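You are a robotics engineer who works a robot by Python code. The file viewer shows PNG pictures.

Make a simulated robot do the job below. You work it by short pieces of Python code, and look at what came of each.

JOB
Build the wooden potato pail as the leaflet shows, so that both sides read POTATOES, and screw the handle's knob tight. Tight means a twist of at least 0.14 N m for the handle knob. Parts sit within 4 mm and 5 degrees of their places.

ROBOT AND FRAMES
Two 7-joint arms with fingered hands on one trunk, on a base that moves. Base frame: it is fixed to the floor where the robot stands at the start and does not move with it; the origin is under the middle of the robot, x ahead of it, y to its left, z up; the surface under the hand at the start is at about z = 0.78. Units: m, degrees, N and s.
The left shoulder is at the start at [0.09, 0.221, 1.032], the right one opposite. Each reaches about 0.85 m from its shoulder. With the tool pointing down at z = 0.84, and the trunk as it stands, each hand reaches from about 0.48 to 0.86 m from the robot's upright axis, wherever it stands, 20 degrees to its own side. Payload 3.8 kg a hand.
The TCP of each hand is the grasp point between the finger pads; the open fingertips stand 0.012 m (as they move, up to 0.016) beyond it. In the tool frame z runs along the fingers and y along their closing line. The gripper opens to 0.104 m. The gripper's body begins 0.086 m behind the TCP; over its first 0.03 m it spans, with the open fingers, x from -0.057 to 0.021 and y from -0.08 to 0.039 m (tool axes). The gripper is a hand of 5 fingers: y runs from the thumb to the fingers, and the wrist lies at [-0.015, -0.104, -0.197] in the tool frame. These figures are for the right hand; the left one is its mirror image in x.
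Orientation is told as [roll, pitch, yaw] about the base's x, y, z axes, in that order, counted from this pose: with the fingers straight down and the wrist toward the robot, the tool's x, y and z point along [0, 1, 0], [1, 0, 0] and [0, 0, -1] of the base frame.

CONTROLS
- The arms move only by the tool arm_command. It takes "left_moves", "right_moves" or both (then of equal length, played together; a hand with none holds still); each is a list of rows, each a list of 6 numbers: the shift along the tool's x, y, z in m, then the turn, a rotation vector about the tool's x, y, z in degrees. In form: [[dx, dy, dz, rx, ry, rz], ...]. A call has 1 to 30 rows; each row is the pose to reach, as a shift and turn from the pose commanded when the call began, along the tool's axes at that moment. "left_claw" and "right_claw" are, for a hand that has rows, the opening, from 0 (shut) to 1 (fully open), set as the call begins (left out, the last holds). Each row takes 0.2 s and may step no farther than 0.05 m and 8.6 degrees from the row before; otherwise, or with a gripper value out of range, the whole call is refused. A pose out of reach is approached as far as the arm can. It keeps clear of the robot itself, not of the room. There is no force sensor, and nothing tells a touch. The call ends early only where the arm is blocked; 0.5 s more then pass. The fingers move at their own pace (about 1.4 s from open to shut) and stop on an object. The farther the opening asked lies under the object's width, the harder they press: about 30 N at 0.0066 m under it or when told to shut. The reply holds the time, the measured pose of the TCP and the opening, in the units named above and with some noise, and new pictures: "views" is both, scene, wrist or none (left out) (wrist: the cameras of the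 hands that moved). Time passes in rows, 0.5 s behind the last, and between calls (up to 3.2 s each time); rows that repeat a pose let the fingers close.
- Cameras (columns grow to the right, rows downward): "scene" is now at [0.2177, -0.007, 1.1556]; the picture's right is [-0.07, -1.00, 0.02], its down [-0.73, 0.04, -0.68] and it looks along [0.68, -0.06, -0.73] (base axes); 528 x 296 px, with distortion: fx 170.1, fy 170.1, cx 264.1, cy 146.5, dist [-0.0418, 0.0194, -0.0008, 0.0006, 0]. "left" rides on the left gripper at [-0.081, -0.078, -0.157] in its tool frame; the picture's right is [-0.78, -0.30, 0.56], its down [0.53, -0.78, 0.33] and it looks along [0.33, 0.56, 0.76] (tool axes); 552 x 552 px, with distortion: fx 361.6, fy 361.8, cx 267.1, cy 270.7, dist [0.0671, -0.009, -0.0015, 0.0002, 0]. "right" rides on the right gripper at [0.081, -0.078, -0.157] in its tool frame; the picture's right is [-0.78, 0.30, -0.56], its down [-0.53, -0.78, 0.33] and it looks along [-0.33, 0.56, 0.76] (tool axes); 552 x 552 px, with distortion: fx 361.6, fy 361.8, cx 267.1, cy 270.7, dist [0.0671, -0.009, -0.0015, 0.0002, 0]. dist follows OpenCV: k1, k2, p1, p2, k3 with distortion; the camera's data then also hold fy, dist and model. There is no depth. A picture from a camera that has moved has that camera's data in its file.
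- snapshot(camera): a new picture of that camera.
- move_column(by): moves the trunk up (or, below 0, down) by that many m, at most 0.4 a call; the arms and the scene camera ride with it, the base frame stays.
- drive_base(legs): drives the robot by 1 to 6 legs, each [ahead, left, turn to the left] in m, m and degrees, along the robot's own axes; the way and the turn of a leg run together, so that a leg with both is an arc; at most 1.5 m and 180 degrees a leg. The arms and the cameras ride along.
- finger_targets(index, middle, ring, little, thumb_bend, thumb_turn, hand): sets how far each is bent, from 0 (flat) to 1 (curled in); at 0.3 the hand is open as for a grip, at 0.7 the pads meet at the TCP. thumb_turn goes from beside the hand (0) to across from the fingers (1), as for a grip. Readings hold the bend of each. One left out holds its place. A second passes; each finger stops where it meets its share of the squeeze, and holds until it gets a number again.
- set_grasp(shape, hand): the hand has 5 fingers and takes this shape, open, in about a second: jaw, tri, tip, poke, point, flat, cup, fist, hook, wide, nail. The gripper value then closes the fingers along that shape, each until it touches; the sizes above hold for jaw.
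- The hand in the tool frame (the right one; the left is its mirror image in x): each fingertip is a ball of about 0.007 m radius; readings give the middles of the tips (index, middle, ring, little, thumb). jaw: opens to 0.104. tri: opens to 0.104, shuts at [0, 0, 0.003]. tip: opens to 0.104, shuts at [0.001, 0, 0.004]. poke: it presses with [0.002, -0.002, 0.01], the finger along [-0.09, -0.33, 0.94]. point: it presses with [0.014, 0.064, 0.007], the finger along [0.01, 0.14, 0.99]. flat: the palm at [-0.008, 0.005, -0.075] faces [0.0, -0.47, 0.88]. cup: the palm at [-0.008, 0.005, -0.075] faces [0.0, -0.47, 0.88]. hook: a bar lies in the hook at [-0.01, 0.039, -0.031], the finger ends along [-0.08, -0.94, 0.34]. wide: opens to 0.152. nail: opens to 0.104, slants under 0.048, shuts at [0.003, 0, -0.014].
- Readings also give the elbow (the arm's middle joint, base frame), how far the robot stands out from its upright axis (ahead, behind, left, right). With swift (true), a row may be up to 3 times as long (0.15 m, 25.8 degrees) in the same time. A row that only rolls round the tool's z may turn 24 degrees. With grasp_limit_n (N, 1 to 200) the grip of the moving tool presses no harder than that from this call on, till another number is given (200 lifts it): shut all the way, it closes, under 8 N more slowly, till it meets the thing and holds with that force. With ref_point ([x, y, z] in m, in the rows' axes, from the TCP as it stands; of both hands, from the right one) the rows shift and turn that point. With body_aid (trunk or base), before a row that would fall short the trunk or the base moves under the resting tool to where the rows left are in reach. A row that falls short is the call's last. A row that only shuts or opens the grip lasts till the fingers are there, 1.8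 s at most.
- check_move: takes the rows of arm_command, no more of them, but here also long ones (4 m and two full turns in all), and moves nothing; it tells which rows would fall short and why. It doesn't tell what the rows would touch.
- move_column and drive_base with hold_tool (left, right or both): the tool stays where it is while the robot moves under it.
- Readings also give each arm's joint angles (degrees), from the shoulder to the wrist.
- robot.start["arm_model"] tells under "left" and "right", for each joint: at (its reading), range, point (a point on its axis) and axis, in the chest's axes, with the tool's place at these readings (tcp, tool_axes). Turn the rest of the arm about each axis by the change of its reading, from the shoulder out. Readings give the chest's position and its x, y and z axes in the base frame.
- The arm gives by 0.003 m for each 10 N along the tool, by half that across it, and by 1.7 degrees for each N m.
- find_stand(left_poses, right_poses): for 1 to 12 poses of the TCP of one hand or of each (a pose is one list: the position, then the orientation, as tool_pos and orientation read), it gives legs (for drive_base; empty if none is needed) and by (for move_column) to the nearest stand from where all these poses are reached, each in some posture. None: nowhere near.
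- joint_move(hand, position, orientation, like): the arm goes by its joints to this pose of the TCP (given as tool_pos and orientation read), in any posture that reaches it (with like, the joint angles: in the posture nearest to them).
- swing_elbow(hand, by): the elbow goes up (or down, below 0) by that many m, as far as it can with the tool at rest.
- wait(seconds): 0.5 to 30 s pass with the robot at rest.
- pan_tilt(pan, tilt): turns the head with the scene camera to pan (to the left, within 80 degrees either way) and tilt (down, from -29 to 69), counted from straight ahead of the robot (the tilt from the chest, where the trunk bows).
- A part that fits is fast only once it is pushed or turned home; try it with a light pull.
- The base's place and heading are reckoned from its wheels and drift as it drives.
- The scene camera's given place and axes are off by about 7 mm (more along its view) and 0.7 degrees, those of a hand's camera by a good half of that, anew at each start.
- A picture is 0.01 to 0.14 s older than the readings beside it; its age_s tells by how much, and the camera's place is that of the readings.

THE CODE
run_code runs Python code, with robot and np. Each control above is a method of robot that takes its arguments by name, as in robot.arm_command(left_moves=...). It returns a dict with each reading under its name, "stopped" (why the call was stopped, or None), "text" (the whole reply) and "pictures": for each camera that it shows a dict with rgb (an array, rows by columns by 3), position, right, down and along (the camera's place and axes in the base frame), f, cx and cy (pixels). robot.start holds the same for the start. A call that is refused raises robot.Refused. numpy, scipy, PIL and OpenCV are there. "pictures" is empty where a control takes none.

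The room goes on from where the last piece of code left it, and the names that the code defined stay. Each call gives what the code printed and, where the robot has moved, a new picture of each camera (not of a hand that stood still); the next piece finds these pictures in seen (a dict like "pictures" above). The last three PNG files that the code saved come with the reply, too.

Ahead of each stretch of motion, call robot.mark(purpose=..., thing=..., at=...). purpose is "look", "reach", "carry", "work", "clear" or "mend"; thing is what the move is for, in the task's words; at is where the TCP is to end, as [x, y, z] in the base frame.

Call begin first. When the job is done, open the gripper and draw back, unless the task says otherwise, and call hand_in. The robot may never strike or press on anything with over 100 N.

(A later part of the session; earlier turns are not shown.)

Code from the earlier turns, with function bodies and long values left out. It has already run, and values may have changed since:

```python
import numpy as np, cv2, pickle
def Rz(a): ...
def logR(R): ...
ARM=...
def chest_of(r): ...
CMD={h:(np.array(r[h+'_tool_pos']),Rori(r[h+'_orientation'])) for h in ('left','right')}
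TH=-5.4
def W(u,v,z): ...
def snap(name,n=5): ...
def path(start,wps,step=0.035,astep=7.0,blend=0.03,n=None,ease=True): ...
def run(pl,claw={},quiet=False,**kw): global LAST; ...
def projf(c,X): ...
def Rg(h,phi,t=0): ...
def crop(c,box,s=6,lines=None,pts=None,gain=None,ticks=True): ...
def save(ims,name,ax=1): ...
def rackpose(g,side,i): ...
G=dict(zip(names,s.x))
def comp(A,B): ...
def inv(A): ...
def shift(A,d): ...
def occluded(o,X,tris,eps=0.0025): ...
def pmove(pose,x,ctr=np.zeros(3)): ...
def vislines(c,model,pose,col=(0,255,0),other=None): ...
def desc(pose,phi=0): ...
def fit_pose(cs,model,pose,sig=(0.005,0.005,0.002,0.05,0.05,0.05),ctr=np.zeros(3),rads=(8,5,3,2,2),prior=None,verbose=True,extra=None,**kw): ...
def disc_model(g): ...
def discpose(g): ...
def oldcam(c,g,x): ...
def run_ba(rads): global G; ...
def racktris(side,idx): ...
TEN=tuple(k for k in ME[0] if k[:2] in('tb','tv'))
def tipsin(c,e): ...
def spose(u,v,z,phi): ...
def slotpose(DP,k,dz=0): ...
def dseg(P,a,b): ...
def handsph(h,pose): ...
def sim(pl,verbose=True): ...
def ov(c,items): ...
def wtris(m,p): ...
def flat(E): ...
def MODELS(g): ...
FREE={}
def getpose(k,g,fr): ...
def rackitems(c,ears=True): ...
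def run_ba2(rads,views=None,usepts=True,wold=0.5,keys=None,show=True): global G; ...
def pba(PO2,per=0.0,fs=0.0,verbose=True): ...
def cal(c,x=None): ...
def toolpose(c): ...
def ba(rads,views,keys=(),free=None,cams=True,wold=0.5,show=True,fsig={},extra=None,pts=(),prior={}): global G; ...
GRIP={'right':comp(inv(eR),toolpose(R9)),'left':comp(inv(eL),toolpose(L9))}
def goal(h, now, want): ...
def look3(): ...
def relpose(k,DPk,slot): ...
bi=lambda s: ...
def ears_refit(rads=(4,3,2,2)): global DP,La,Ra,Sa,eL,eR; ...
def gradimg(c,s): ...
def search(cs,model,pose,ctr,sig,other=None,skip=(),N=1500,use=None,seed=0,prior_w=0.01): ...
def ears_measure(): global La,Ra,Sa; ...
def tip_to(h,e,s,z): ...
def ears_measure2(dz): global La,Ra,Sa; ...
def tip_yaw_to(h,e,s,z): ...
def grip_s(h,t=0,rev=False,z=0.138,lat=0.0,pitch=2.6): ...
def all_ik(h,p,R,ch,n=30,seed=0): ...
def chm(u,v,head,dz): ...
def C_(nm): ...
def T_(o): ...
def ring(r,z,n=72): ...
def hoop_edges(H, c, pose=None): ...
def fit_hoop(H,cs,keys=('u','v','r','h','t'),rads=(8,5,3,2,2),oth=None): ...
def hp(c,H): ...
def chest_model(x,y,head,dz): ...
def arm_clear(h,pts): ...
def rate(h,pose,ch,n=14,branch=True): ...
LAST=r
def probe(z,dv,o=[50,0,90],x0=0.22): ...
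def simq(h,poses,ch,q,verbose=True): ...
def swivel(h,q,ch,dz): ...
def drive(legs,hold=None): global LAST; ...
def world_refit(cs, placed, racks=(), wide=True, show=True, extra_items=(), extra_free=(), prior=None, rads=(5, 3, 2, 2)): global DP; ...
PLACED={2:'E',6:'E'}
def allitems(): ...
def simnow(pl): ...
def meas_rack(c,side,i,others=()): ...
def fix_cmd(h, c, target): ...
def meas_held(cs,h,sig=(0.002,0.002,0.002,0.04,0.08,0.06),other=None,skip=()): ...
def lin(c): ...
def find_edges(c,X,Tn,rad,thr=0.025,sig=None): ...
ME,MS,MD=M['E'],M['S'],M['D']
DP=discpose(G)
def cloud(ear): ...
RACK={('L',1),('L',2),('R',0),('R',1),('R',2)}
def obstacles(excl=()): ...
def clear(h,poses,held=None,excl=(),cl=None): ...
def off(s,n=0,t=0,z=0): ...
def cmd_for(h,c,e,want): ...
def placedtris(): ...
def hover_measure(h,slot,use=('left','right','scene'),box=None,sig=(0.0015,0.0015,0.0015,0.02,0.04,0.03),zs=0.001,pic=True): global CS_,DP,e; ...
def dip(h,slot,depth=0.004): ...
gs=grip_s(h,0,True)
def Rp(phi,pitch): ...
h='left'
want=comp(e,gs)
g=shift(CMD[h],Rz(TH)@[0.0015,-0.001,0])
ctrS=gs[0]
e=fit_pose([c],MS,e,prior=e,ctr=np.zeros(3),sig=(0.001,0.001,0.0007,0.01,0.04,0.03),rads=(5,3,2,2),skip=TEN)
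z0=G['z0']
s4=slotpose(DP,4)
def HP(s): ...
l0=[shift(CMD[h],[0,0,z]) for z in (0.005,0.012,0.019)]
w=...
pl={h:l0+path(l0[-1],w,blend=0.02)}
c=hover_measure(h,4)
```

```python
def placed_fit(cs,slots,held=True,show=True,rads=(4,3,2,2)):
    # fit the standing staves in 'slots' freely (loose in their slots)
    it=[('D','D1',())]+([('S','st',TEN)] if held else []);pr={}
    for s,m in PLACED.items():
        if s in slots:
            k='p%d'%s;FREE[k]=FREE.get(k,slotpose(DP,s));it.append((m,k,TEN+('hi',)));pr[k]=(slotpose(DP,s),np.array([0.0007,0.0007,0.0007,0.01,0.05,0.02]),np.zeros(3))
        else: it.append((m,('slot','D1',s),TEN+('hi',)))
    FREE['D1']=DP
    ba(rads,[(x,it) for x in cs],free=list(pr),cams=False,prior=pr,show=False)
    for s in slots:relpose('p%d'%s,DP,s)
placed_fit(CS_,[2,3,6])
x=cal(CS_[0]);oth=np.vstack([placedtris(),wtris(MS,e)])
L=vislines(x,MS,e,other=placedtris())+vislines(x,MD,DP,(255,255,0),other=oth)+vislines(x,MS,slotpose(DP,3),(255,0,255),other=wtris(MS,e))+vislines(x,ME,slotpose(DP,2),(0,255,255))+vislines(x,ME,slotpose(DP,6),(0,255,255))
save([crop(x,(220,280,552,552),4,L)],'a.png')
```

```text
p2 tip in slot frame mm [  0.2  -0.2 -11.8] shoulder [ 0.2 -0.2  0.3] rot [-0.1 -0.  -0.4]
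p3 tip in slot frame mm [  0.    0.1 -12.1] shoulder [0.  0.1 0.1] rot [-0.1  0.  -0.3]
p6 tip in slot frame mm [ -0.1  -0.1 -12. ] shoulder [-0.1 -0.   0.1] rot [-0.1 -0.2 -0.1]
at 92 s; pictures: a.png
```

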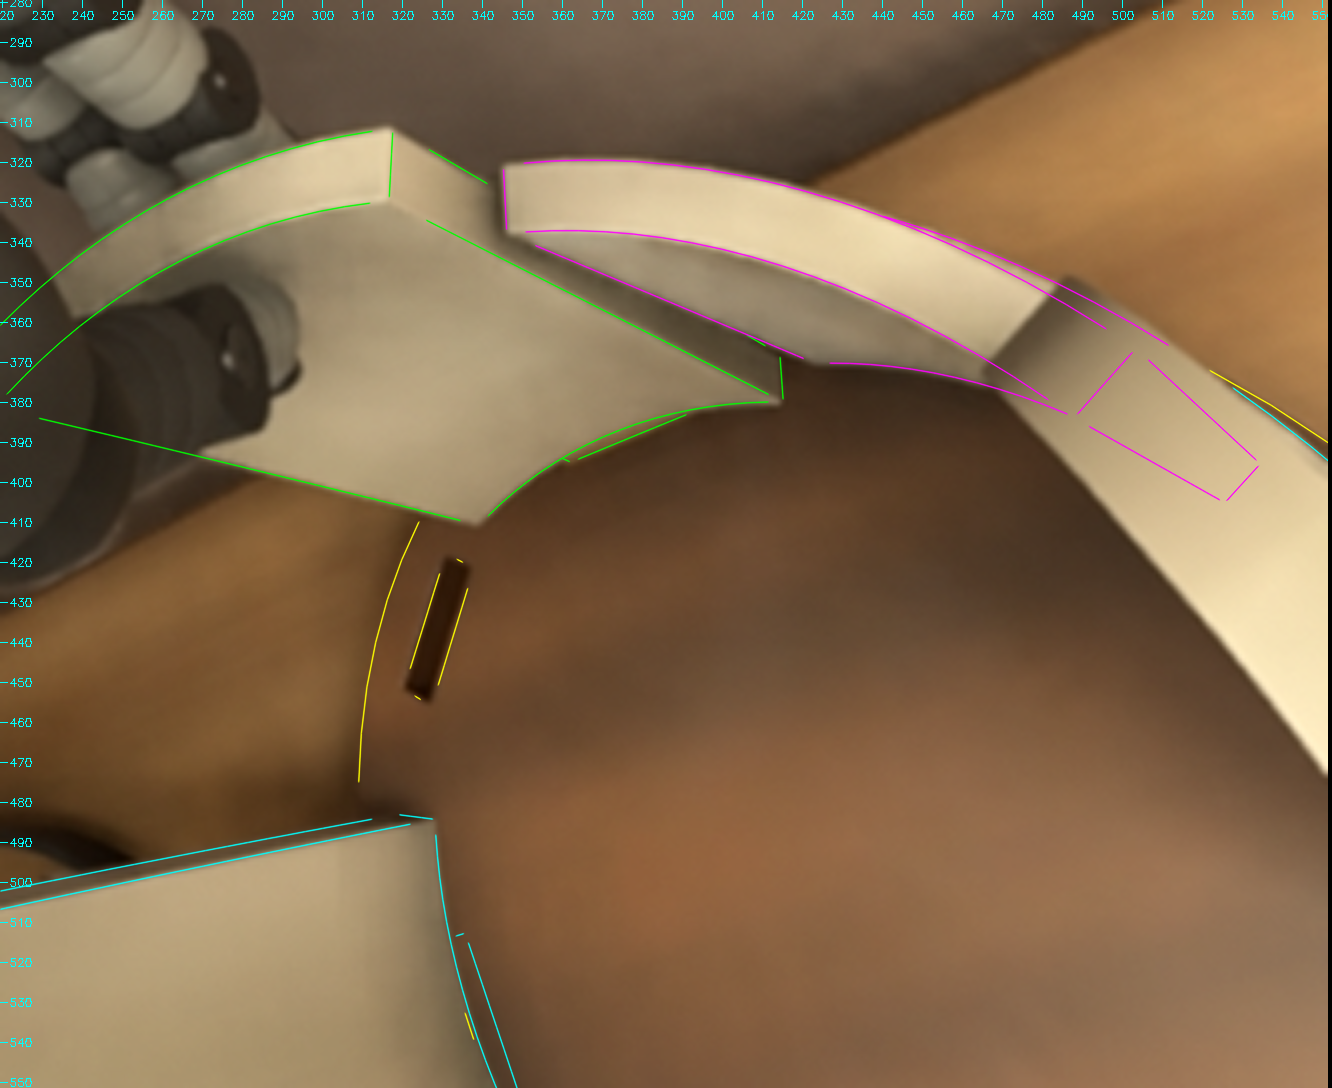

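```python
s4=slotpose(DP,4)
g0=shift(CMD[h],s4[1]@[0,-0.003,0])
g1=goal(h,e,off(s4,0.0,-0.005,0.020));g2=goal(h,e,off(s4,0.0,-0.0015,0.018))
pl={h:[g0]+path(g0,[g1],step=0.004,astep=1.6,ease=False)+[g2]}
print(len(pl[h]));clear(h,pl[h],GRIP[h])
robot.mark(purpose='carry',thing='short stave TATO',at=[float(x) for x in g2[0]])
r=run(pl)
c=hover_measure(h,4)
```

```text
5
 hand mm [27, 27, 27, 26, 23] wall 0.008
 part mm [5, 5, 6, 6, 2]
left uvz [0.8315 0.1283 0.961 ] err mm [-0.  -0.3  3.5] deg [-0.2 -0.1  0.2] open 0.0023 q [ 119.   36. -122.   69.   74.  -54.   65.] elb [0.46 0.35 1.2 ]
right uvz [ 0.6646 -0.1786  1.0785] err mm [-0.   0.4  0.9] deg [-0.  -0.1  0. ] open 0.0378 q [ 95.  20. -55.  64.  81. -82. -70.] elb [ 0.27 -0.29  1.13]
[('l', 88, 0.28, 0.7), ('r', 89, 0.19, 0.8), ('s', 90, 0.24, 0.3)]
D1 uvz [0.7458 0.1277 0.8048] rot(n,t,z) [ 0.  -0.  -0.4] sd [0.4 0.4 0.2] [0.  0.  0.1]
st uvz [0.8357 0.1273 0.8227] rot(n,t,z) [  0.3  -0.2 179.8] sd [0.5 0.5 0.7] [0.1 0.1 0.3]
st tip in slot frame mm [ 0.4 -0.1  5.8] shoulder [ 0.4 -0.2 17.9] rot [ 0.3 -0.2  0.1]
 tips [[-3.1, 7.8, 134.9], [-3.9, -8.2, 135.9], [16.0, 0.2, 134.6]]
at 94 s; pictures: scene, left, a.png
```

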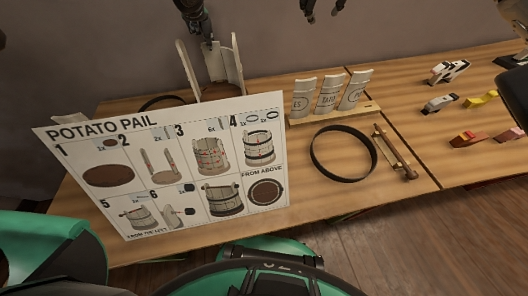

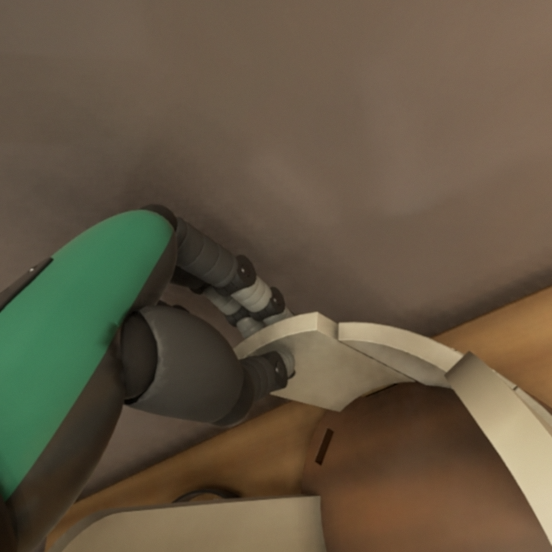

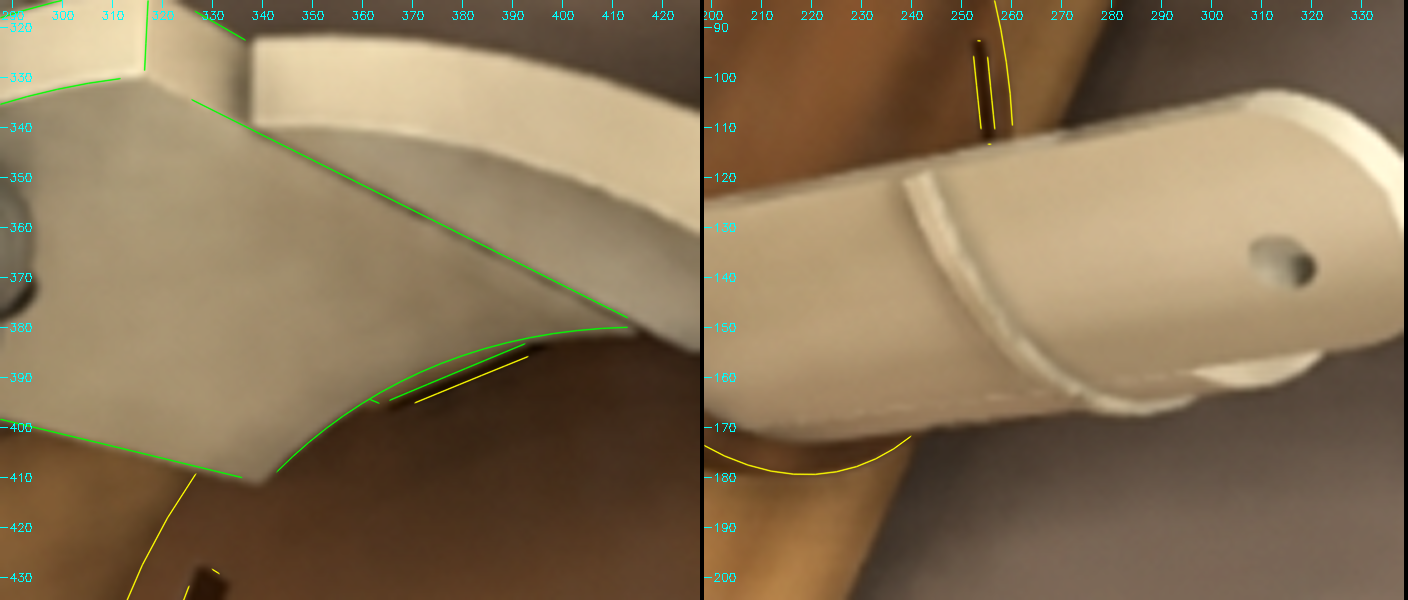

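```python
x=cal(CS_[0])
e2=fit_pose([x],MS,e,prior=e,ctr=ctrS,sig=(0.002,0.002,0.0015,0.1,0.15,0.1),rads=(3,2,2,1.5),other=placedtris())
FREE['t']=e2;relpose('t',DP,4)
oth=np.vstack([placedtris(),wtris(MS,e)])
def LL(x,e):
    oth=np.vstack([placedtris(),wtris(MS,e)])
    L=vislines(x,MS,e,other=placedtris())+vislines(x,MD,DP,(255,255,0),other=oth)
    for s,m in PLACED.items():L+=vislines(x,MS if m=='S' else ME,slotpose(DP,s),(255,0,255),other=oth)
    return L
save([crop(x,(330,360,430,420),12,LL(x,e2),gain=2.5),crop(x,(330,360,430,420),12,gain=2.5)],'a.png',0)
print(list(MS[0]))
```

```text
fit dx mm [0.1 0.  0.3] deg [-0.06  0.   -0.23] sd [0.6 0.5 1.1] [0.2  0.15 0.37] [(97, 0.31)]
t tip in slot frame mm [ 0.5 -0.3  6.1] shoulder [ 0.5 -0.3 18.3] rot [ 0.3 -0.2 -0.1]
['ob', 'ib', 'o-', 'i-', 'b-', 't-', 'o+', 'i+', 'b+', 't+', 'ot', 'it', 'ro', 'ri', 'tb0', 'tv0', 'tb1', 'tv1', 'tb2', 'tv2', 'tb3', 'tv3']
at 94 s; pictures: a.png
```

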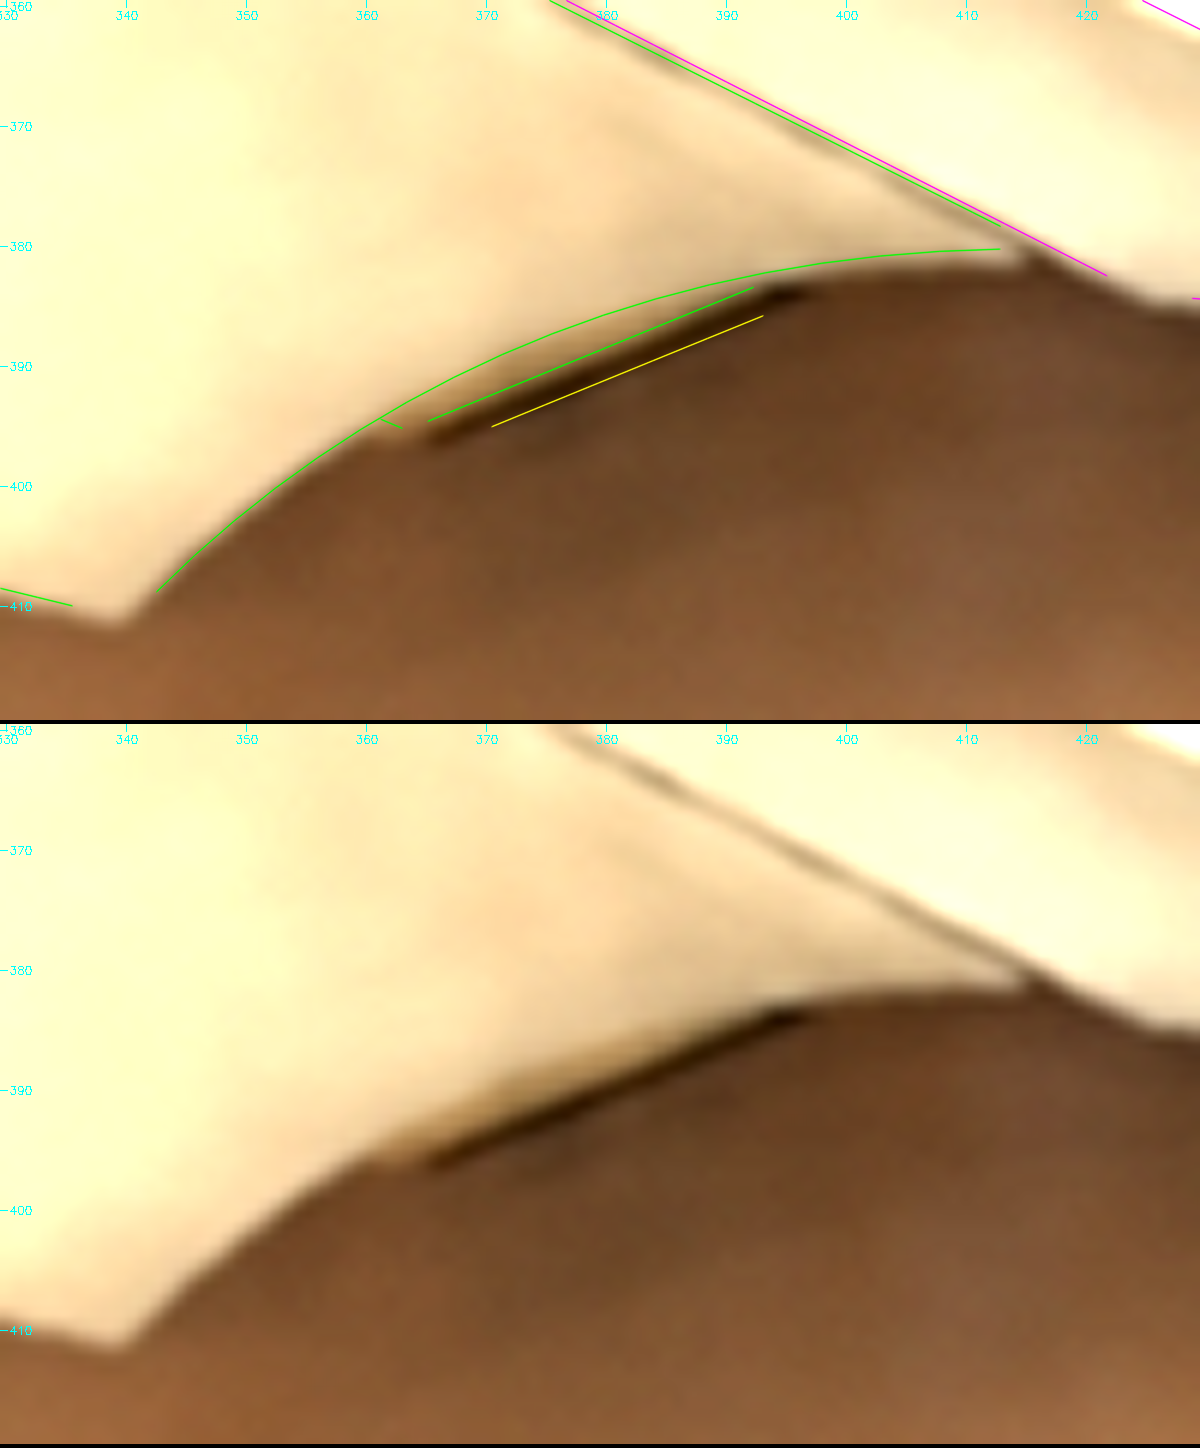

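```python
e=off(e2,0.0002,0,0)
robot.mark(purpose='carry',thing='short stave TATO',at=[float(x) for x in comp(s4,GRIP[h])[0]])
z_before=toolpose(c)[0][2];cz=CMD[h][0][2]
r=dip(h,4)
c=hover_measure(h,4)
print('hand fell',round((z_before-toolpose(c)[0][2])*1e3,1),'cmd',round((cz-CMD[h][0][2])*1e3,1))
```

```text
left uvz [0.8314 0.1286 0.9575] err mm [-0.5  1.  10.1] deg [-0.2 -0.3  0. ] open 0.0022 q [ 118.   36. -122.   68.   73.  -53.   66.] elb [0.46 0.35 1.2 ]
right uvz [ 0.6635 -0.1792  1.0794] err mm [-1.1 -0.2  1.8] deg [-0.  -0.1  0. ] open 0.0378 q [ 95.  20. -55.  64.  81. -82. -70.] elb [ 0.27 -0.29  1.13]
[('l', 91, 0.18, 0.4), ('r', 92, 0.17, 1.3), ('s', 93, 0.25, 0.4)]
D1 uvz [0.7456 0.1273 0.8047] rot(n,t,z) [ 0.  -0.  -0.4] sd [0.4 0.4 0.2] [0.  0.  0.1]
st uvz [0.8347 0.1287 0.8187] rot(n,t,z) [  -0.5   -0.7 -177.6] sd [0.5 0.6 0.6] [0.1 0.1 0.3]
st tip in slot frame mm [ 1.3 -2.   1.9] shoulder [ 1.2 -2.  14. ] rot [-0.4 -0.8  2.8]
 tips [[-2.3, 8.5, 134.6], [-2.5, -10.0, 135.1], [16.3, -0.0, 134.0]]
hand fell 4.3 cmd 10.1
at 95 s; pictures: scene, left, a.png
```

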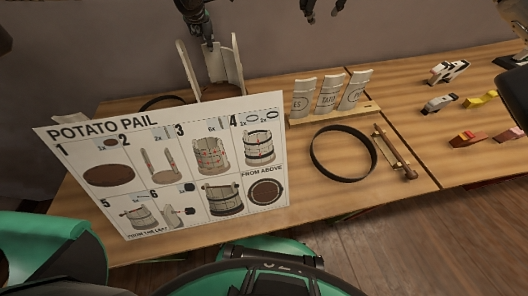

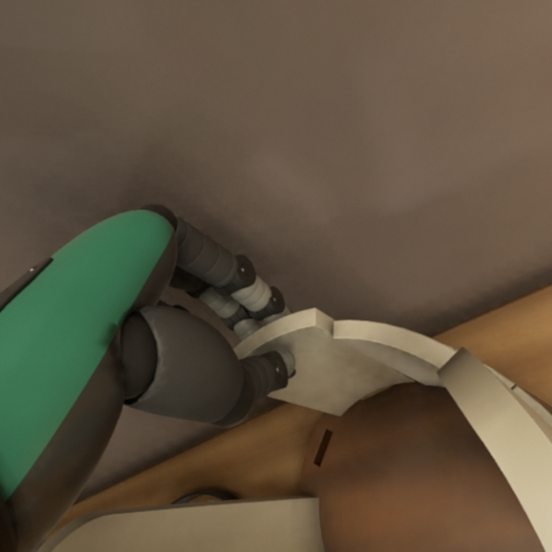

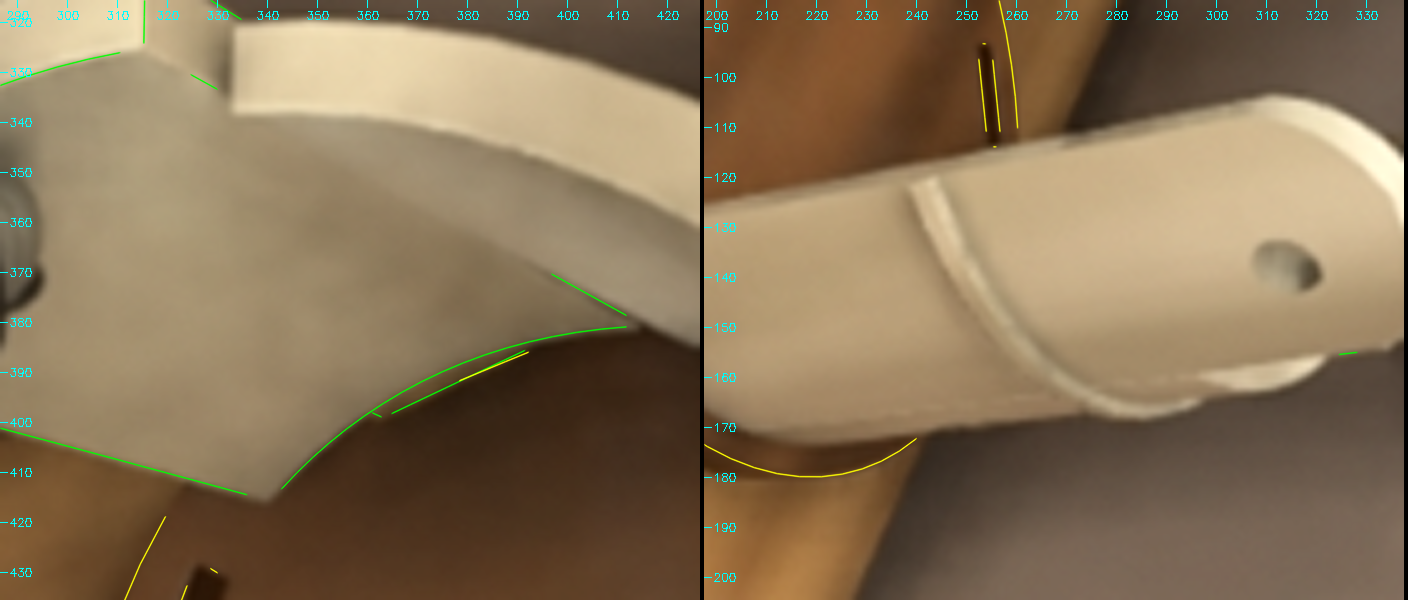

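```python
x=cal(CS_[0]);xs=cal(CS_[2])
def zcon(slot,z=0.0):
    s=slotpose(DP,slot)
    return lambda p: np.array([((s[1].T@(p[0]+p[1]@[0,0,-G['tl']]-s[0]))[2]-z)/0.0001])
e3=fit_pose([x],MS,e,prior=e,ctr=ctrS,sig=(0.003,0.003,0.003,0.1,0.15,0.1),rads=(3,2,2,1.5),other=placedtris(),extra=zcon(4))
FREE['t']=e3;relpose('t',DP,4);print((tipsin(x,e3)*1e3).round(1))
save([crop(x,(330,360,430,420),12,LL(x,e3),gain=2.5),crop(x,(330,360,430,420),12,gain=2.5)],'a.png',0)
save([crop(x,(220,290,500,450),5,LL(x,e3))],'b.png',0)
```

```text
fit dx mm [-1.1 -0.7 -1.8] deg [-0.08 -0.17  0.36] sd [0.2 0.2 0.1] [0.2  0.11 0.37] [(84, 0.23)]
t tip in slot frame mm [ 0.8 -3.   0. ] shoulder [ 0.6 -2.9 12.2] rot [-0.5 -0.9  3.1]
[[ -1.2   9.2 136.5]
 [ -1.5  -9.3 137. ]
 [ 17.4   0.6 135.8]]
at 95 s; pictures: a.png, b.png
```

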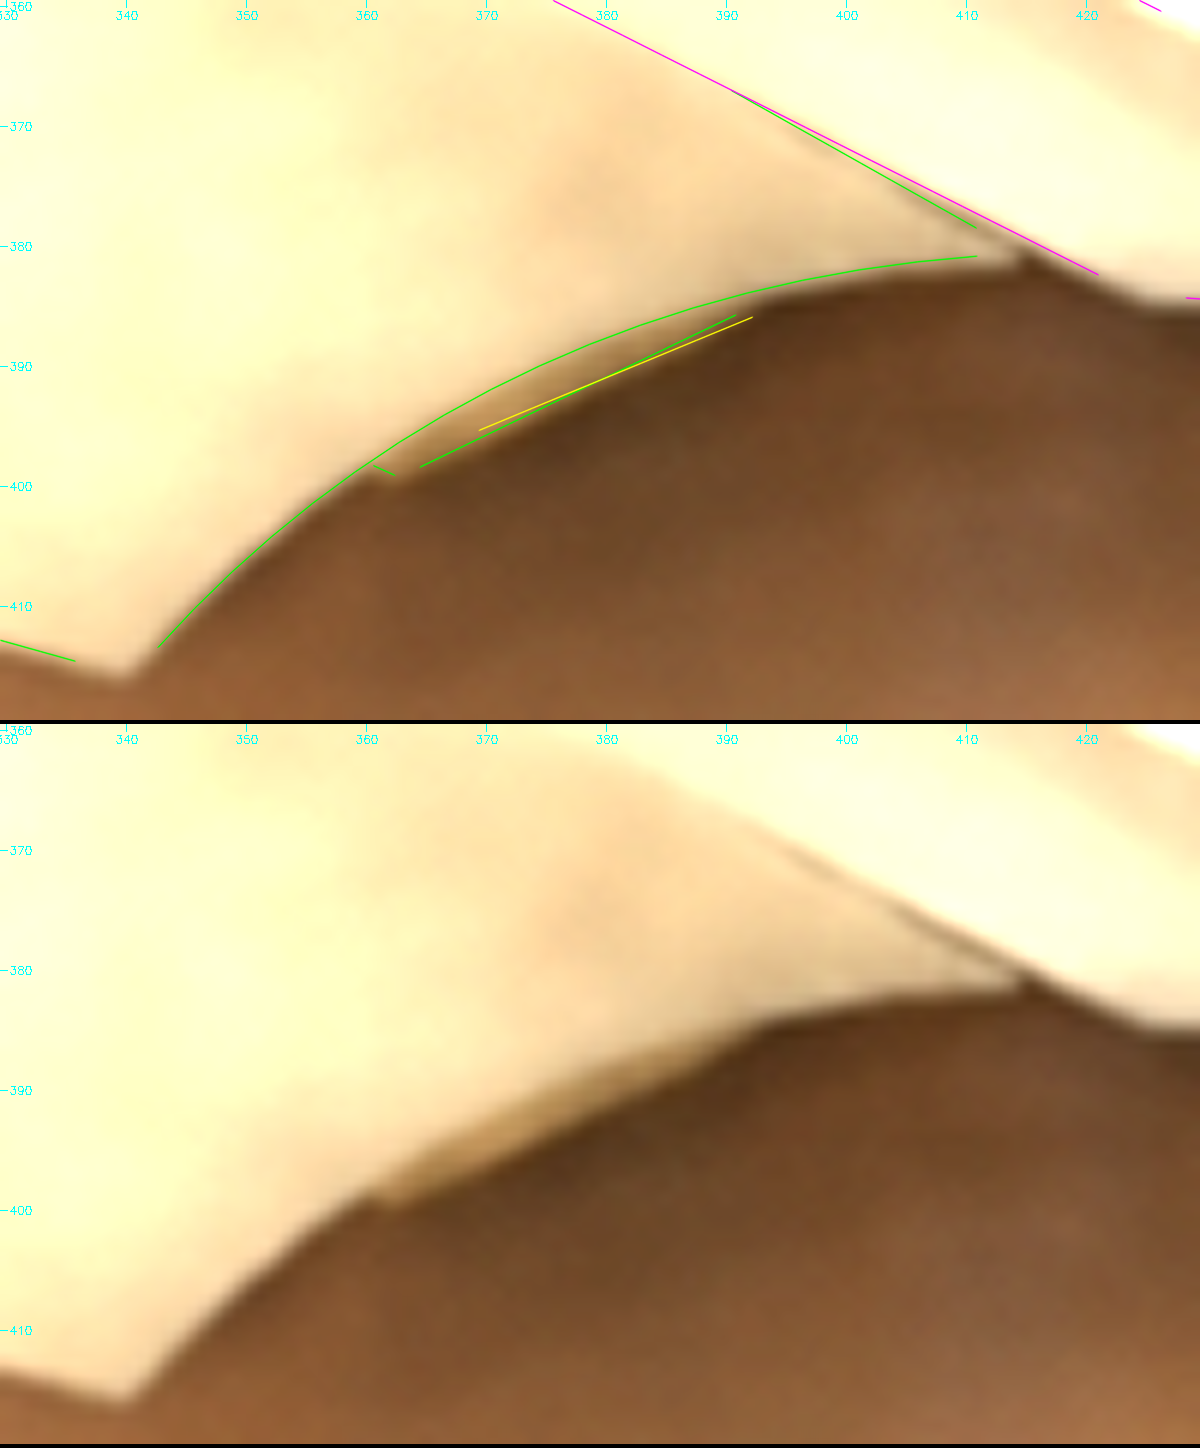

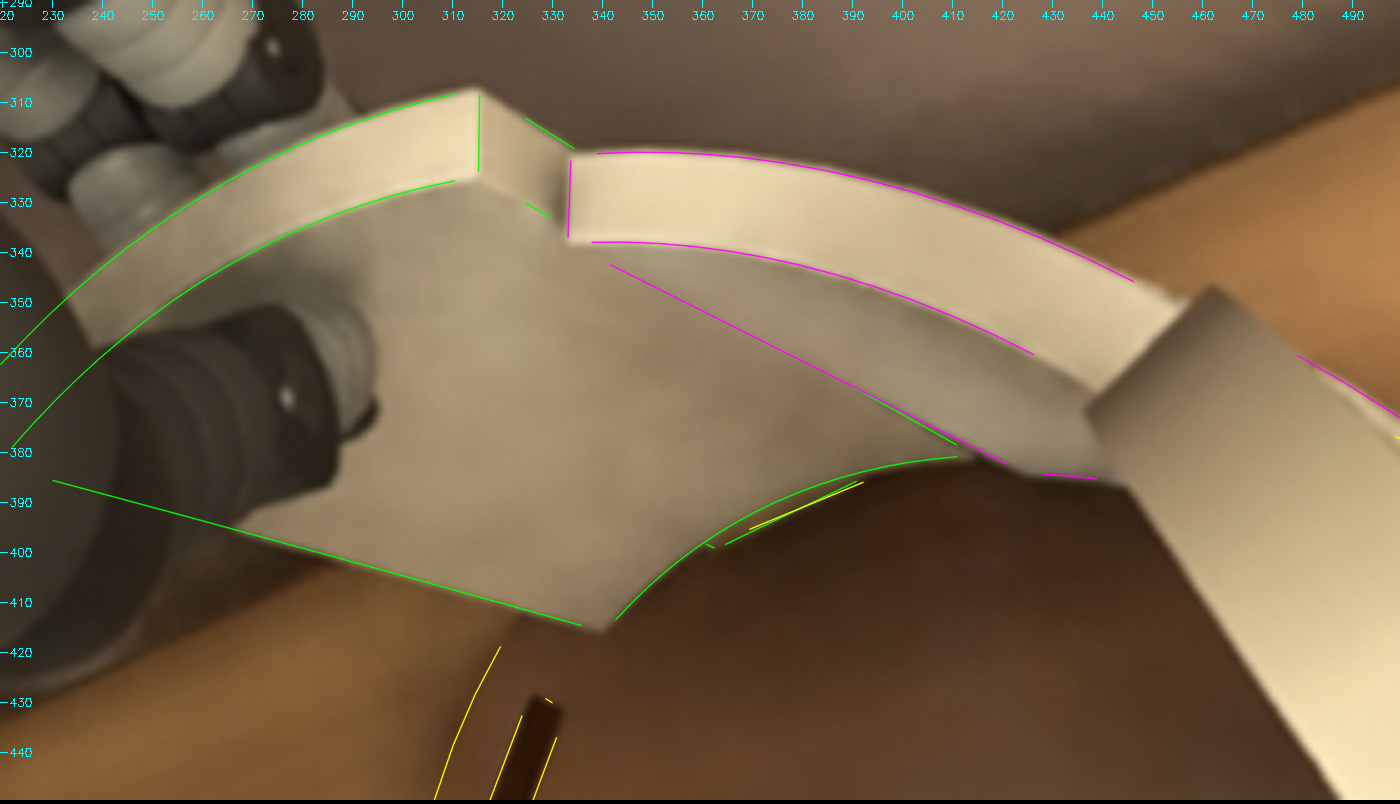

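```python
def hover_measure(h,slot,use=('left','right','scene'),sig=(0.0015,0.0015,0.001,0.02,0.04,0.03),zs=0.001,pic=True,skipn=True,cs=None,ztip=None,zsd=0.0005,win=(60,40)):
    global CS_,e,DP
    CS_=cs or [snap(n,6) for n in use];c=[x for x in CS_ if x['name']==h][0];n0=comp(toolpose(c),inv(GRIP[h]))
    nb=()
    if skipn:
        if (slot-1)%8 in PLACED: nb+=('i+','o+','b+')
        if (slot+1)%8 in PLACED: nb+=('i-','o-','b-')
    FREE['D1']=DP;FREE['st']=search(CS_,MS,n0,ctrS,sig,other=placedtris(),skip=TEN+nb)
    s=slotpose(DP,slot)
    sk=(TEN if (s[1].T@(n0[0]-s[0]))[2]<0.011 else ())+nb
    def nsk(k): return (('i-','o-','b-') if (k+1)%8==slot or (k+1)%8 in PLACED else ())+(('i+','o+','b+') if (k-1)%8==slot or (k-1)%8 in PLACED else ())
    it=[('D','D1',()),('S','st',sk)]+[(m,('slot','D1',k),TEN+('hi',)+(nsk(k) if m=='S' and skipn else ())) for k,m in PLACED.items()]
    pr={'D1':((np.r_[DP[0][:2],G['dz']],DP[1]),np.array([0.0007,0.0007,0.0002,0.0003,0.0003,0.004]),np.zeros(3)),'st':(n0,np.array([0.0015,0.0015,zs,0.05,0.1,0.05]),ctrS)}
    ex=None if ztip is None else (lambda g,fr: np.array([((fr['st'][0]-fr['D1'][0])[2]-G['tl']-ztip)/zsd]))
    ba((3,2,2),[(x,it) for x in CS_],free=['D1','st'],cams=False,prior=pr,extra=ex);DP=FREE['D1'];e=FREE['st'];CS_=[cal(x) for x in CS_];relpose('st',DP,slot)
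    c=[x for x in CS_ if x['name']==h][0];GRIP[h]=comp(inv(e),toolpose(c));print(' tips',(tipsin(c,e)*1e3).round(1).tolist())
    if pic:
        ims=[]
        for x in CS_:
            if x['name']=='scene':continue
            m=projf(x,slotpose(DP,slot)[0]+[0,0,0.005])
            if not(0<m[0]<552 and 0<m[1]<552):continue
            if x['name']!=h and occluded(np.array(x['position']),np.array([slotpose(DP,slot)[0]+[0,0,0.02]]),placedtris())[0]:continue
            bx=(m[0]-win[0],m[1]-win[1],m[0]+win[0],m[1]+win[1]);ims.append(np.hstack([crop(x,bx,6,LL(x,e)),crop(x,bx,6)]))
        if ims:save(ims,'a.png',0)
    return c
g=CMD[h]
robot.mark(purpose='mend',thing='short stave TATO',at=[float(x) for x in g[0]+[0,0,0.008]])
r=run({h:[shift(g,[0,0,0.004]),shift(g,[0,0,0.0075]),shift(g,s4[1]@[0,0.001,0.008])]})
GRIP[h]=comp(inv(e3),toolpose(x))
c=hover_measure(h,4)
print(desc(toolpose(c)),desc(toolpose(x)))
```

```text
left uvz [0.83   0.1274 0.96  ] err mm [-1.8  0.7  4.6] deg [-0.1 -0.1  0.1] open 0.0027 q [ 119.   36. -122.   69.   74.  -54.   65.] elb [0.46 0.35 1.2 ]
right uvz [ 0.6642 -0.1792  1.0786] err mm [-0.4 -0.2  1. ] deg [-0.  -0.1  0. ] open 0.0378 q [ 95.  20. -55.  64.  81. -82. -70.] elb [ 0.27 -0.29  1.13]
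[('l', 94, 0.14, 1.0), ('r', 95, 0.16, 1.2), ('s', 96, 0.2, 0.7)]
D1 uvz [0.7454 0.1275 0.8047] rot(n,t,z) [ 0.  -0.  -0.4] sd [0.4 0.4 0.2] [0.  0.  0.1]
st uvz [0.8346 0.128  0.8186] rot(n,t,z) [   0.3   -1.  -178.4] sd [0.5 0.6 0.6] [0.2 0.1 0.3]
st tip in slot frame mm [ 1.2 -1.1  1.8] shoulder [ 1.  -1.2 13.9] rot [ 0.3 -1.   2. ]
 tips [[-1.9, 9.3, 137.7], [-3.4, -9.0, 137.8], [17.2, 0.6, 136.0]]
uvz [0.8314 0.128  0.9592] rot(n,t,z) [174.5   0.1  92.5] uvz [0.8318 0.1274 0.9573] rot(n,t,z) [174.3   0.3  92.4]
at 96 s; pictures: scene, a.png
```

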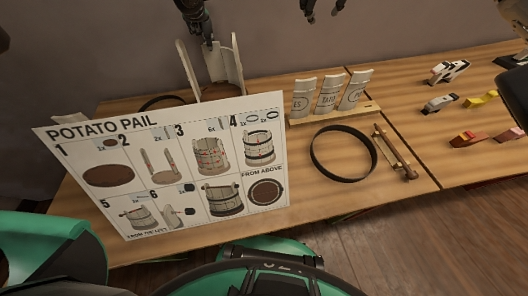

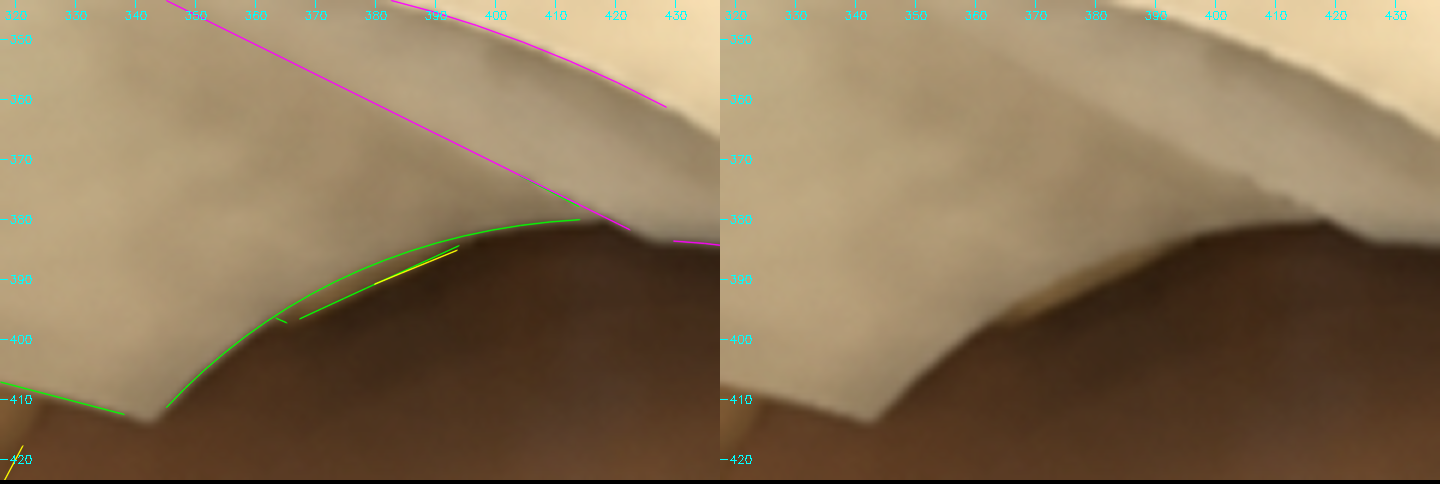

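```python
s4=slotpose(DP,4)
g1=goal(h,e,off(s4,0,0.0002,G['tl']+0.0033))
robot.mark(purpose='mend',thing='short stave TATO',at=[float(x) for x in g1[0]])
r=run({h:path(shift(CMD[h],[0,0,0.001]),[g1],step=0.004,astep=1.2,ease=False)})
c=hover_measure(h,4)
print(desc(toolpose(c)))
```

```text
left uvz [0.8293 0.1257 0.9621] err mm [-1.1  1.   5.3] deg [-0.2 -0.2  0.3] open 0.0032 q [ 119.   36. -122.   70.   72.  -53.   65.] elb [0.46 0.36 1.2 ]
right uvz [ 0.6642 -0.179   1.0785] err mm [-0.4 -0.   0.9] deg [0. 0. 0.] open 0.0378 q [ 95.  20. -55.  64.  81. -82. -70.] elb [ 0.27 -0.29  1.13]
[('l', 97, 0.14, 1.2), ('r', 98, 0.21, 1.1), ('s', 99, 0.21, 0.7)]
D1 uvz [0.7449 0.1273 0.8048] rot(n,t,z) [ 0.  -0.  -0.4] sd [0.4 0.4 0.2] [0.  0.  0.1]
st uvz [0.8357 0.1259 0.8216] rot(n,t,z) [  0.1   0.7 179.5] sd [0.5 0.6 0.7] [0.2 0.1 0.3]
st tip in slot frame mm [-0.6  0.9  4.6] shoulder [-0.5  0.9 16.7] rot [ 0.2  0.6 -0.1]
 tips [[-2.4, 8.9, 136.6], [-3.9, -9.3, 136.7], [16.7, 0.4, 135.2]]
uvz [0.829  0.126  0.9611] rot(n,t,z) [173.4  -0.1  90.6]
at 97 s; pictures: scene, a.png
```

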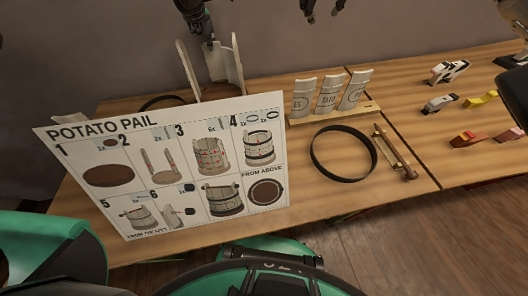

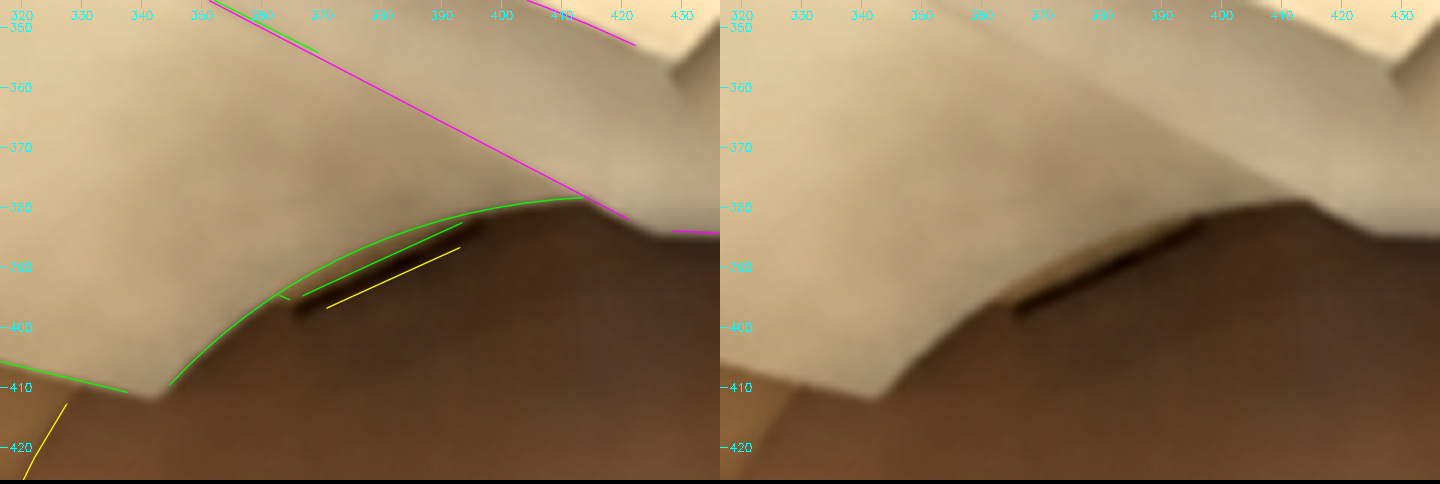

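```python
s4=slotpose(DP,4)
g1=shift(CMD[h],s4[1]@[0.0008,-0.0003,-0.001])
robot.mark(purpose='carry',thing='short stave TATO',at=[float(x) for x in g1[0]-[0,0,0.014]])
z_before=toolpose(c)[0][2];cz=CMD[h][0][2]
r=run({h:[g1,shift(g1,[0,0,-0.002]),shift(g1,[0,0,-0.0045]),shift(g1,[0,0,-0.007])]})
c=hover_measure(h,4)
print('hand fell',round((z_before-toolpose(c)[0][2])*1e3,1),'cmd',round((cz-CMD[h][0][2])*1e3,1))
```

```text
left uvz [0.8288 0.1268 0.9519] err mm [-0.7  1.8  3.1] deg [-0.1 -0.2  0.4] open 0.0032 q [ 118.   36. -122.   71.   71.  -52.   66.] elb [0.46 0.36 1.2 ]
right uvz [ 0.6643 -0.1791  1.0784] err mm [-0.3 -0.1  0.8] deg [0. 0. 0.] open 0.0378 q [ 95.  20. -55.  64.  81. -82. -70.] elb [ 0.27 -0.29  1.13]
[('l', 100, 0.19, 2.3), ('r', 101, 0.23, 1.3), ('s', 102, 0.23, 0.8)]
D1 uvz [0.7451 0.1271 0.8049] rot(n,t,z) [ 0.  -0.  -0.3] sd [0.4 0.4 0.2] [0.  0.  0.1]
st uvz [0.8352 0.1268 0.8128] rot(n,t,z) [  0.1   0.8 179.3] sd [0.5 0.6 0.7] [0.2 0.1 0.3]
st tip in slot frame mm [-0.1 -0.1 -4.2] shoulder [ 0.1 -0.2  7.9] rot [ 0.1  0.8 -0.4]
 tips [[-3.0, 8.6, 135.6], [-4.4, -9.6, 135.7], [16.2, 0.1, 134.2]]
hand fell 9.7 cmd 8.0
at 98 s; pictures: scene, left, a.png
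```

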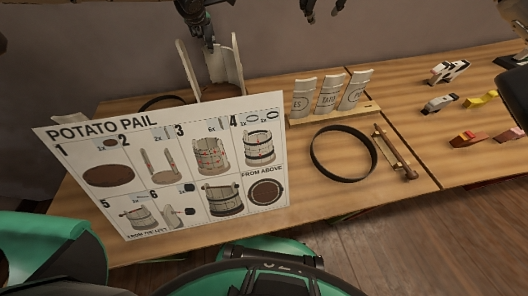

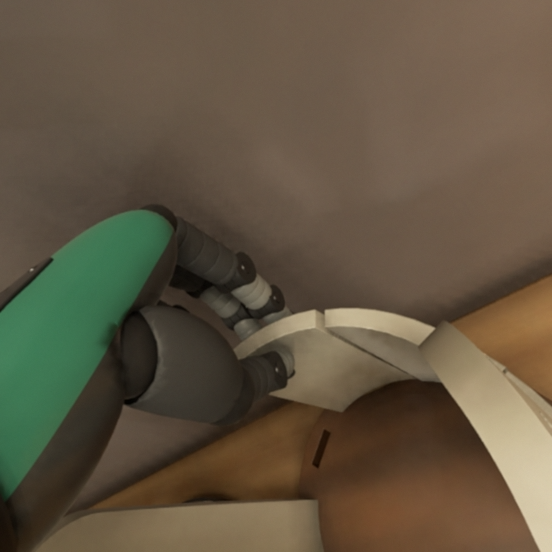

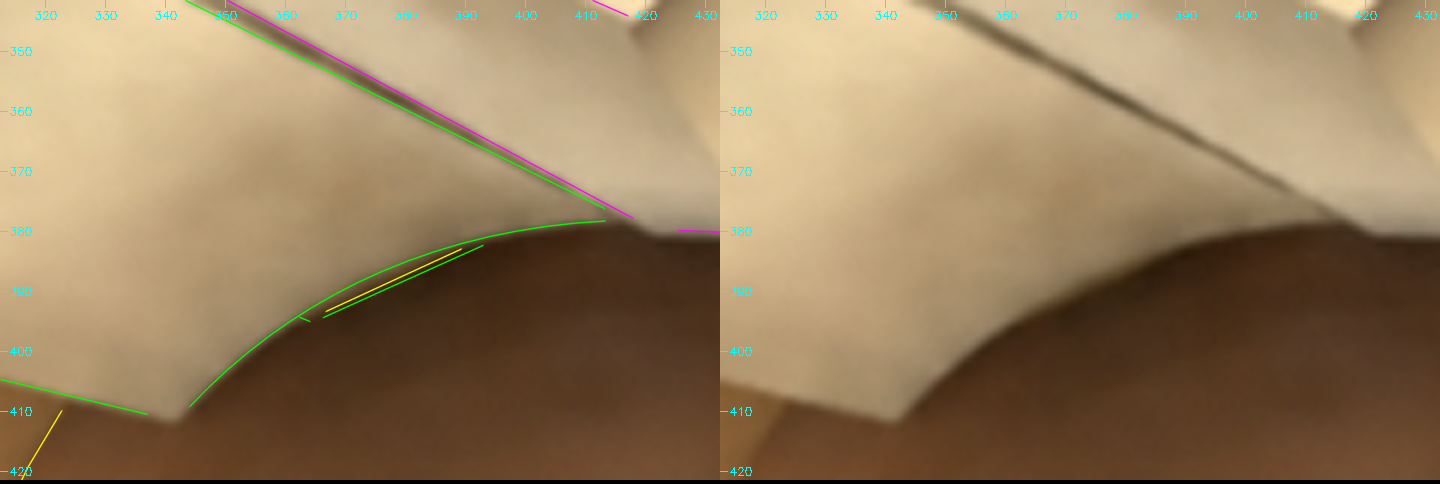

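```python
s4=slotpose(DP,4)
g1=goal(h,e,off(s4,0,0,0.004));g2=goal(h,e,off(s4,0,0,-0.0012))
robot.mark(purpose='carry',thing='short stave TATO',at=[float(x) for x in g2[0]])
z_before=toolpose(c)[0][2];cz=CMD[h][0][2]
r=run({h:[g1,shift(g2,[0,0,0.002]),g2,g2]})
c=hover_measure(h,4,win=(100,60))
print('hand fell',round((z_before-toolpose(c)[0][2])*1e3,1),'cmd',round((cz-CMD[h][0][2])*1e3,1))
```

```text
left uvz [0.8308 0.1254 0.944 ] err mm [-0.7  0.9  4.2] deg [ 0.1 -0.4 -0. ] open 0.0032 q [ 117.   36. -122.   69.   72.  -52.   66.] elb [0.47 0.35 1.19]
right uvz [ 0.6643 -0.1791  1.0784] err mm [-0.3 -0.1  0.8] deg [0. 0. 0.] open 0.0378 q [ 95.  20. -55.  64.  81. -82. -70.] elb [ 0.27 -0.29  1.13]
[('l', 103, 0.14, 0.5), ('r', 104, 0.21, 0.9), ('s', 105, 0.21, 0.8)]
D1 uvz [0.7448 0.1271 0.8048] rot(n,t,z) [ 0.  -0.  -0.4] sd [0.4 0.4 0.2] [0.  0.  0.1]
st uvz [0.8355 0.1262 0.8055] rot(n,t,z) [ -0.8   0.2 179.5] sd [0.5 0.6 0.7] [0.2 0.1 0.3]
st tip in slot frame mm [ -0.6   0.1 -11.4] shoulder [-0.5  0.2  0.7] rot [-0.8  0.2 -0.1]
 tips [[-3.2, 8.2, 134.2], [-3.5, -10.1, 135.7], [15.9, 0.1, 134.4]]
hand fell 7.1 cmd 9.0
at 99 s; pictures: scene, left
```

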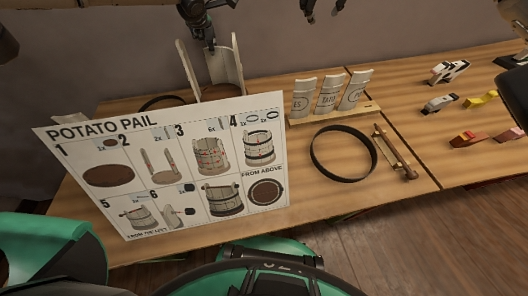

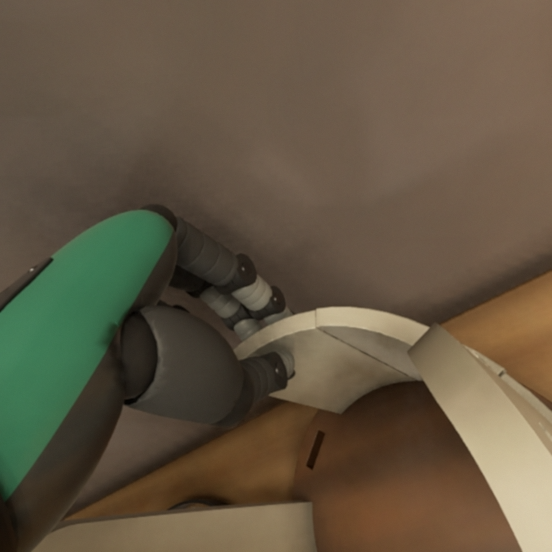

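```python
PLACED[4]='S'
gs=grip_s('left',0,False);pk=comp(rackpose(G,'L',2),gs);pk=shift(pk,[0,0,-0.002])
print(desc(pk))
g=CMD[h];g_up=shift(g,[0,0,0.0015])
w=[(W(0.826,0.128,1.0),g[1]),(W(0.775,0.14,1.065),g[1]),(W(0.70,0.26,1.075),Rg(h,0)),(W(0.60,0.47,1.02),pk[1]),shift(pk,[0,0,0.04]),pk]
pl={h:path(g_up,w,blend=0.025)}
q=simnow(pl)[h];RACK.discard(('L',2));clear(h,pl[h],excl=(4,))
s1=slotpose(DP,1);e0=rackpose(G,'L',2)
def HP(s,gr=None): return comp(s,gs if gr is None else gr)
w2=[HP(off(e0,0,0,0.035)),HP(spose(0.585,0.40,z0+0.06,0)),HP(spose(0.60,0.20,z0+0.06,20)),HP(off(s1,-0.02,0.025,0.04)),HP(off(s1,-0.003,0.005,0.022)),HP(off(s1,-0.002,0.003,0.017))]
p2=path(pk,w2,blend=0.02);simq(h,p2,chest_of(LAST),q);clear(h,p2,gs)
print(min((np.linalg.norm(handsph('left',x)[0][:,None]-handsph('right',CMD['right'])[0][None],axis=2)-handsph('left',x)[1][:,None]-handsph('right',CMD['right'])[1][None]).min() for x in p2))
```

```text
uvz [0.5855 0.4985 0.9391] rot(n,t,z) [-177.4    0.    89.6]
left 20 err 0.0 q [148, 125, -117, 117, 64, -81, 13] elbow [0.19 0.56 1.01] arm clr (0.085, 0) hand clr (0.059, 19) margin (19, 1, 13)
 hand mm [21, 38, 54, 59, 53, 35, 31, 36, 54, 77, 103, 130, 159, 189, 218, 248, 270, 284, 280, 277] wall 0.013
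left 17 err 0.0001 q [125, 24, -122, 82, 86, -89, 117] elbow [0.46 0.3  1.24] arm clr (0.084, 5) hand clr (0.072, 0) margin (16, 4, 6)
 hand mm [282, 273, 244, 214, 186, 157, 130, 105, 84, 69, 61, 58, 62, 63, 36, 22, 17] wall 0.161
 part mm [279, 267, 239, 211, 184, 156, 132, 111, 97, 90, 90, 92, 81, 54, 30, 12, 5]
0.06275289734539519
at 99 s; pictures: none, as the robot has not moved
```

```python
robot.mark(purpose='clear',thing='short stave TATO',at=[float(x) for x in g_up[0]])
r=run({h:[g,g_up]},claw={h:0.22})
cs=[snap('left',6),snap('right',6),snap('scene',6)]
placed_fit(cs,[2,3,4,6],held=False)
x=cal(cs[0]);print((tipsin(x,FREE['p4'])*1e3).round(1).tolist())
def LP(x):
    oth=placedtris();L=vislines(x,MD,DP,(255,255,0),other=oth)
    for s,m in PLACED.items():L+=vislines(x,MS if m=='S' else ME,slotpose(DP,s),(255,0,255),other=oth)
    return L
save([crop(x,(220,280,552,552),3,LP(x))],'a.png')
```

```text
left uvz [0.8263 0.126  0.9438] err mm [-5.2  1.5  2.5] deg [-0.1 -0.3  0.4] open 0.0227 q [ 117.   36. -122.   70.   71.  -52.   66.] elb [0.47 0.35 1.2 ]
right uvz [ 0.6628 -0.1774  1.08  ] err mm [-1.8  1.5  2.4] deg [-0.  -0.1  0. ] open 0.0378 q [ 95.  20. -55.  64.  81. -82. -70.] elb [ 0.27 -0.29  1.13]
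p2 tip in slot frame mm [  0.7  -0.4 -12. ] shoulder [ 0.6 -0.3  0.1] rot [-0.2 -0.1 -0.1]
p3 tip in slot frame mm [ -0.4  -0.1 -12. ] shoulder [-0.4 -0.2  0.1] rot [0.4 0.3 0.1]
p4 tip in slot frame mm [ -0.3   0.6 -12. ] shoulder [-0.2  0.5  0.1] rot [ 0.3  0.2 -0. ]
p6 tip in slot frame mm [  0.   -0.4 -12.2] shoulder [-0.1 -0.3 -0. ] rot [-0.3 -0.5  0.1]
[[-11.5, 10.0, 135.7], [-8.4, -8.2, 136.8], [26.7, 1.3, 131.7]]
at 101 s; pictures: scene, left, a.png
```

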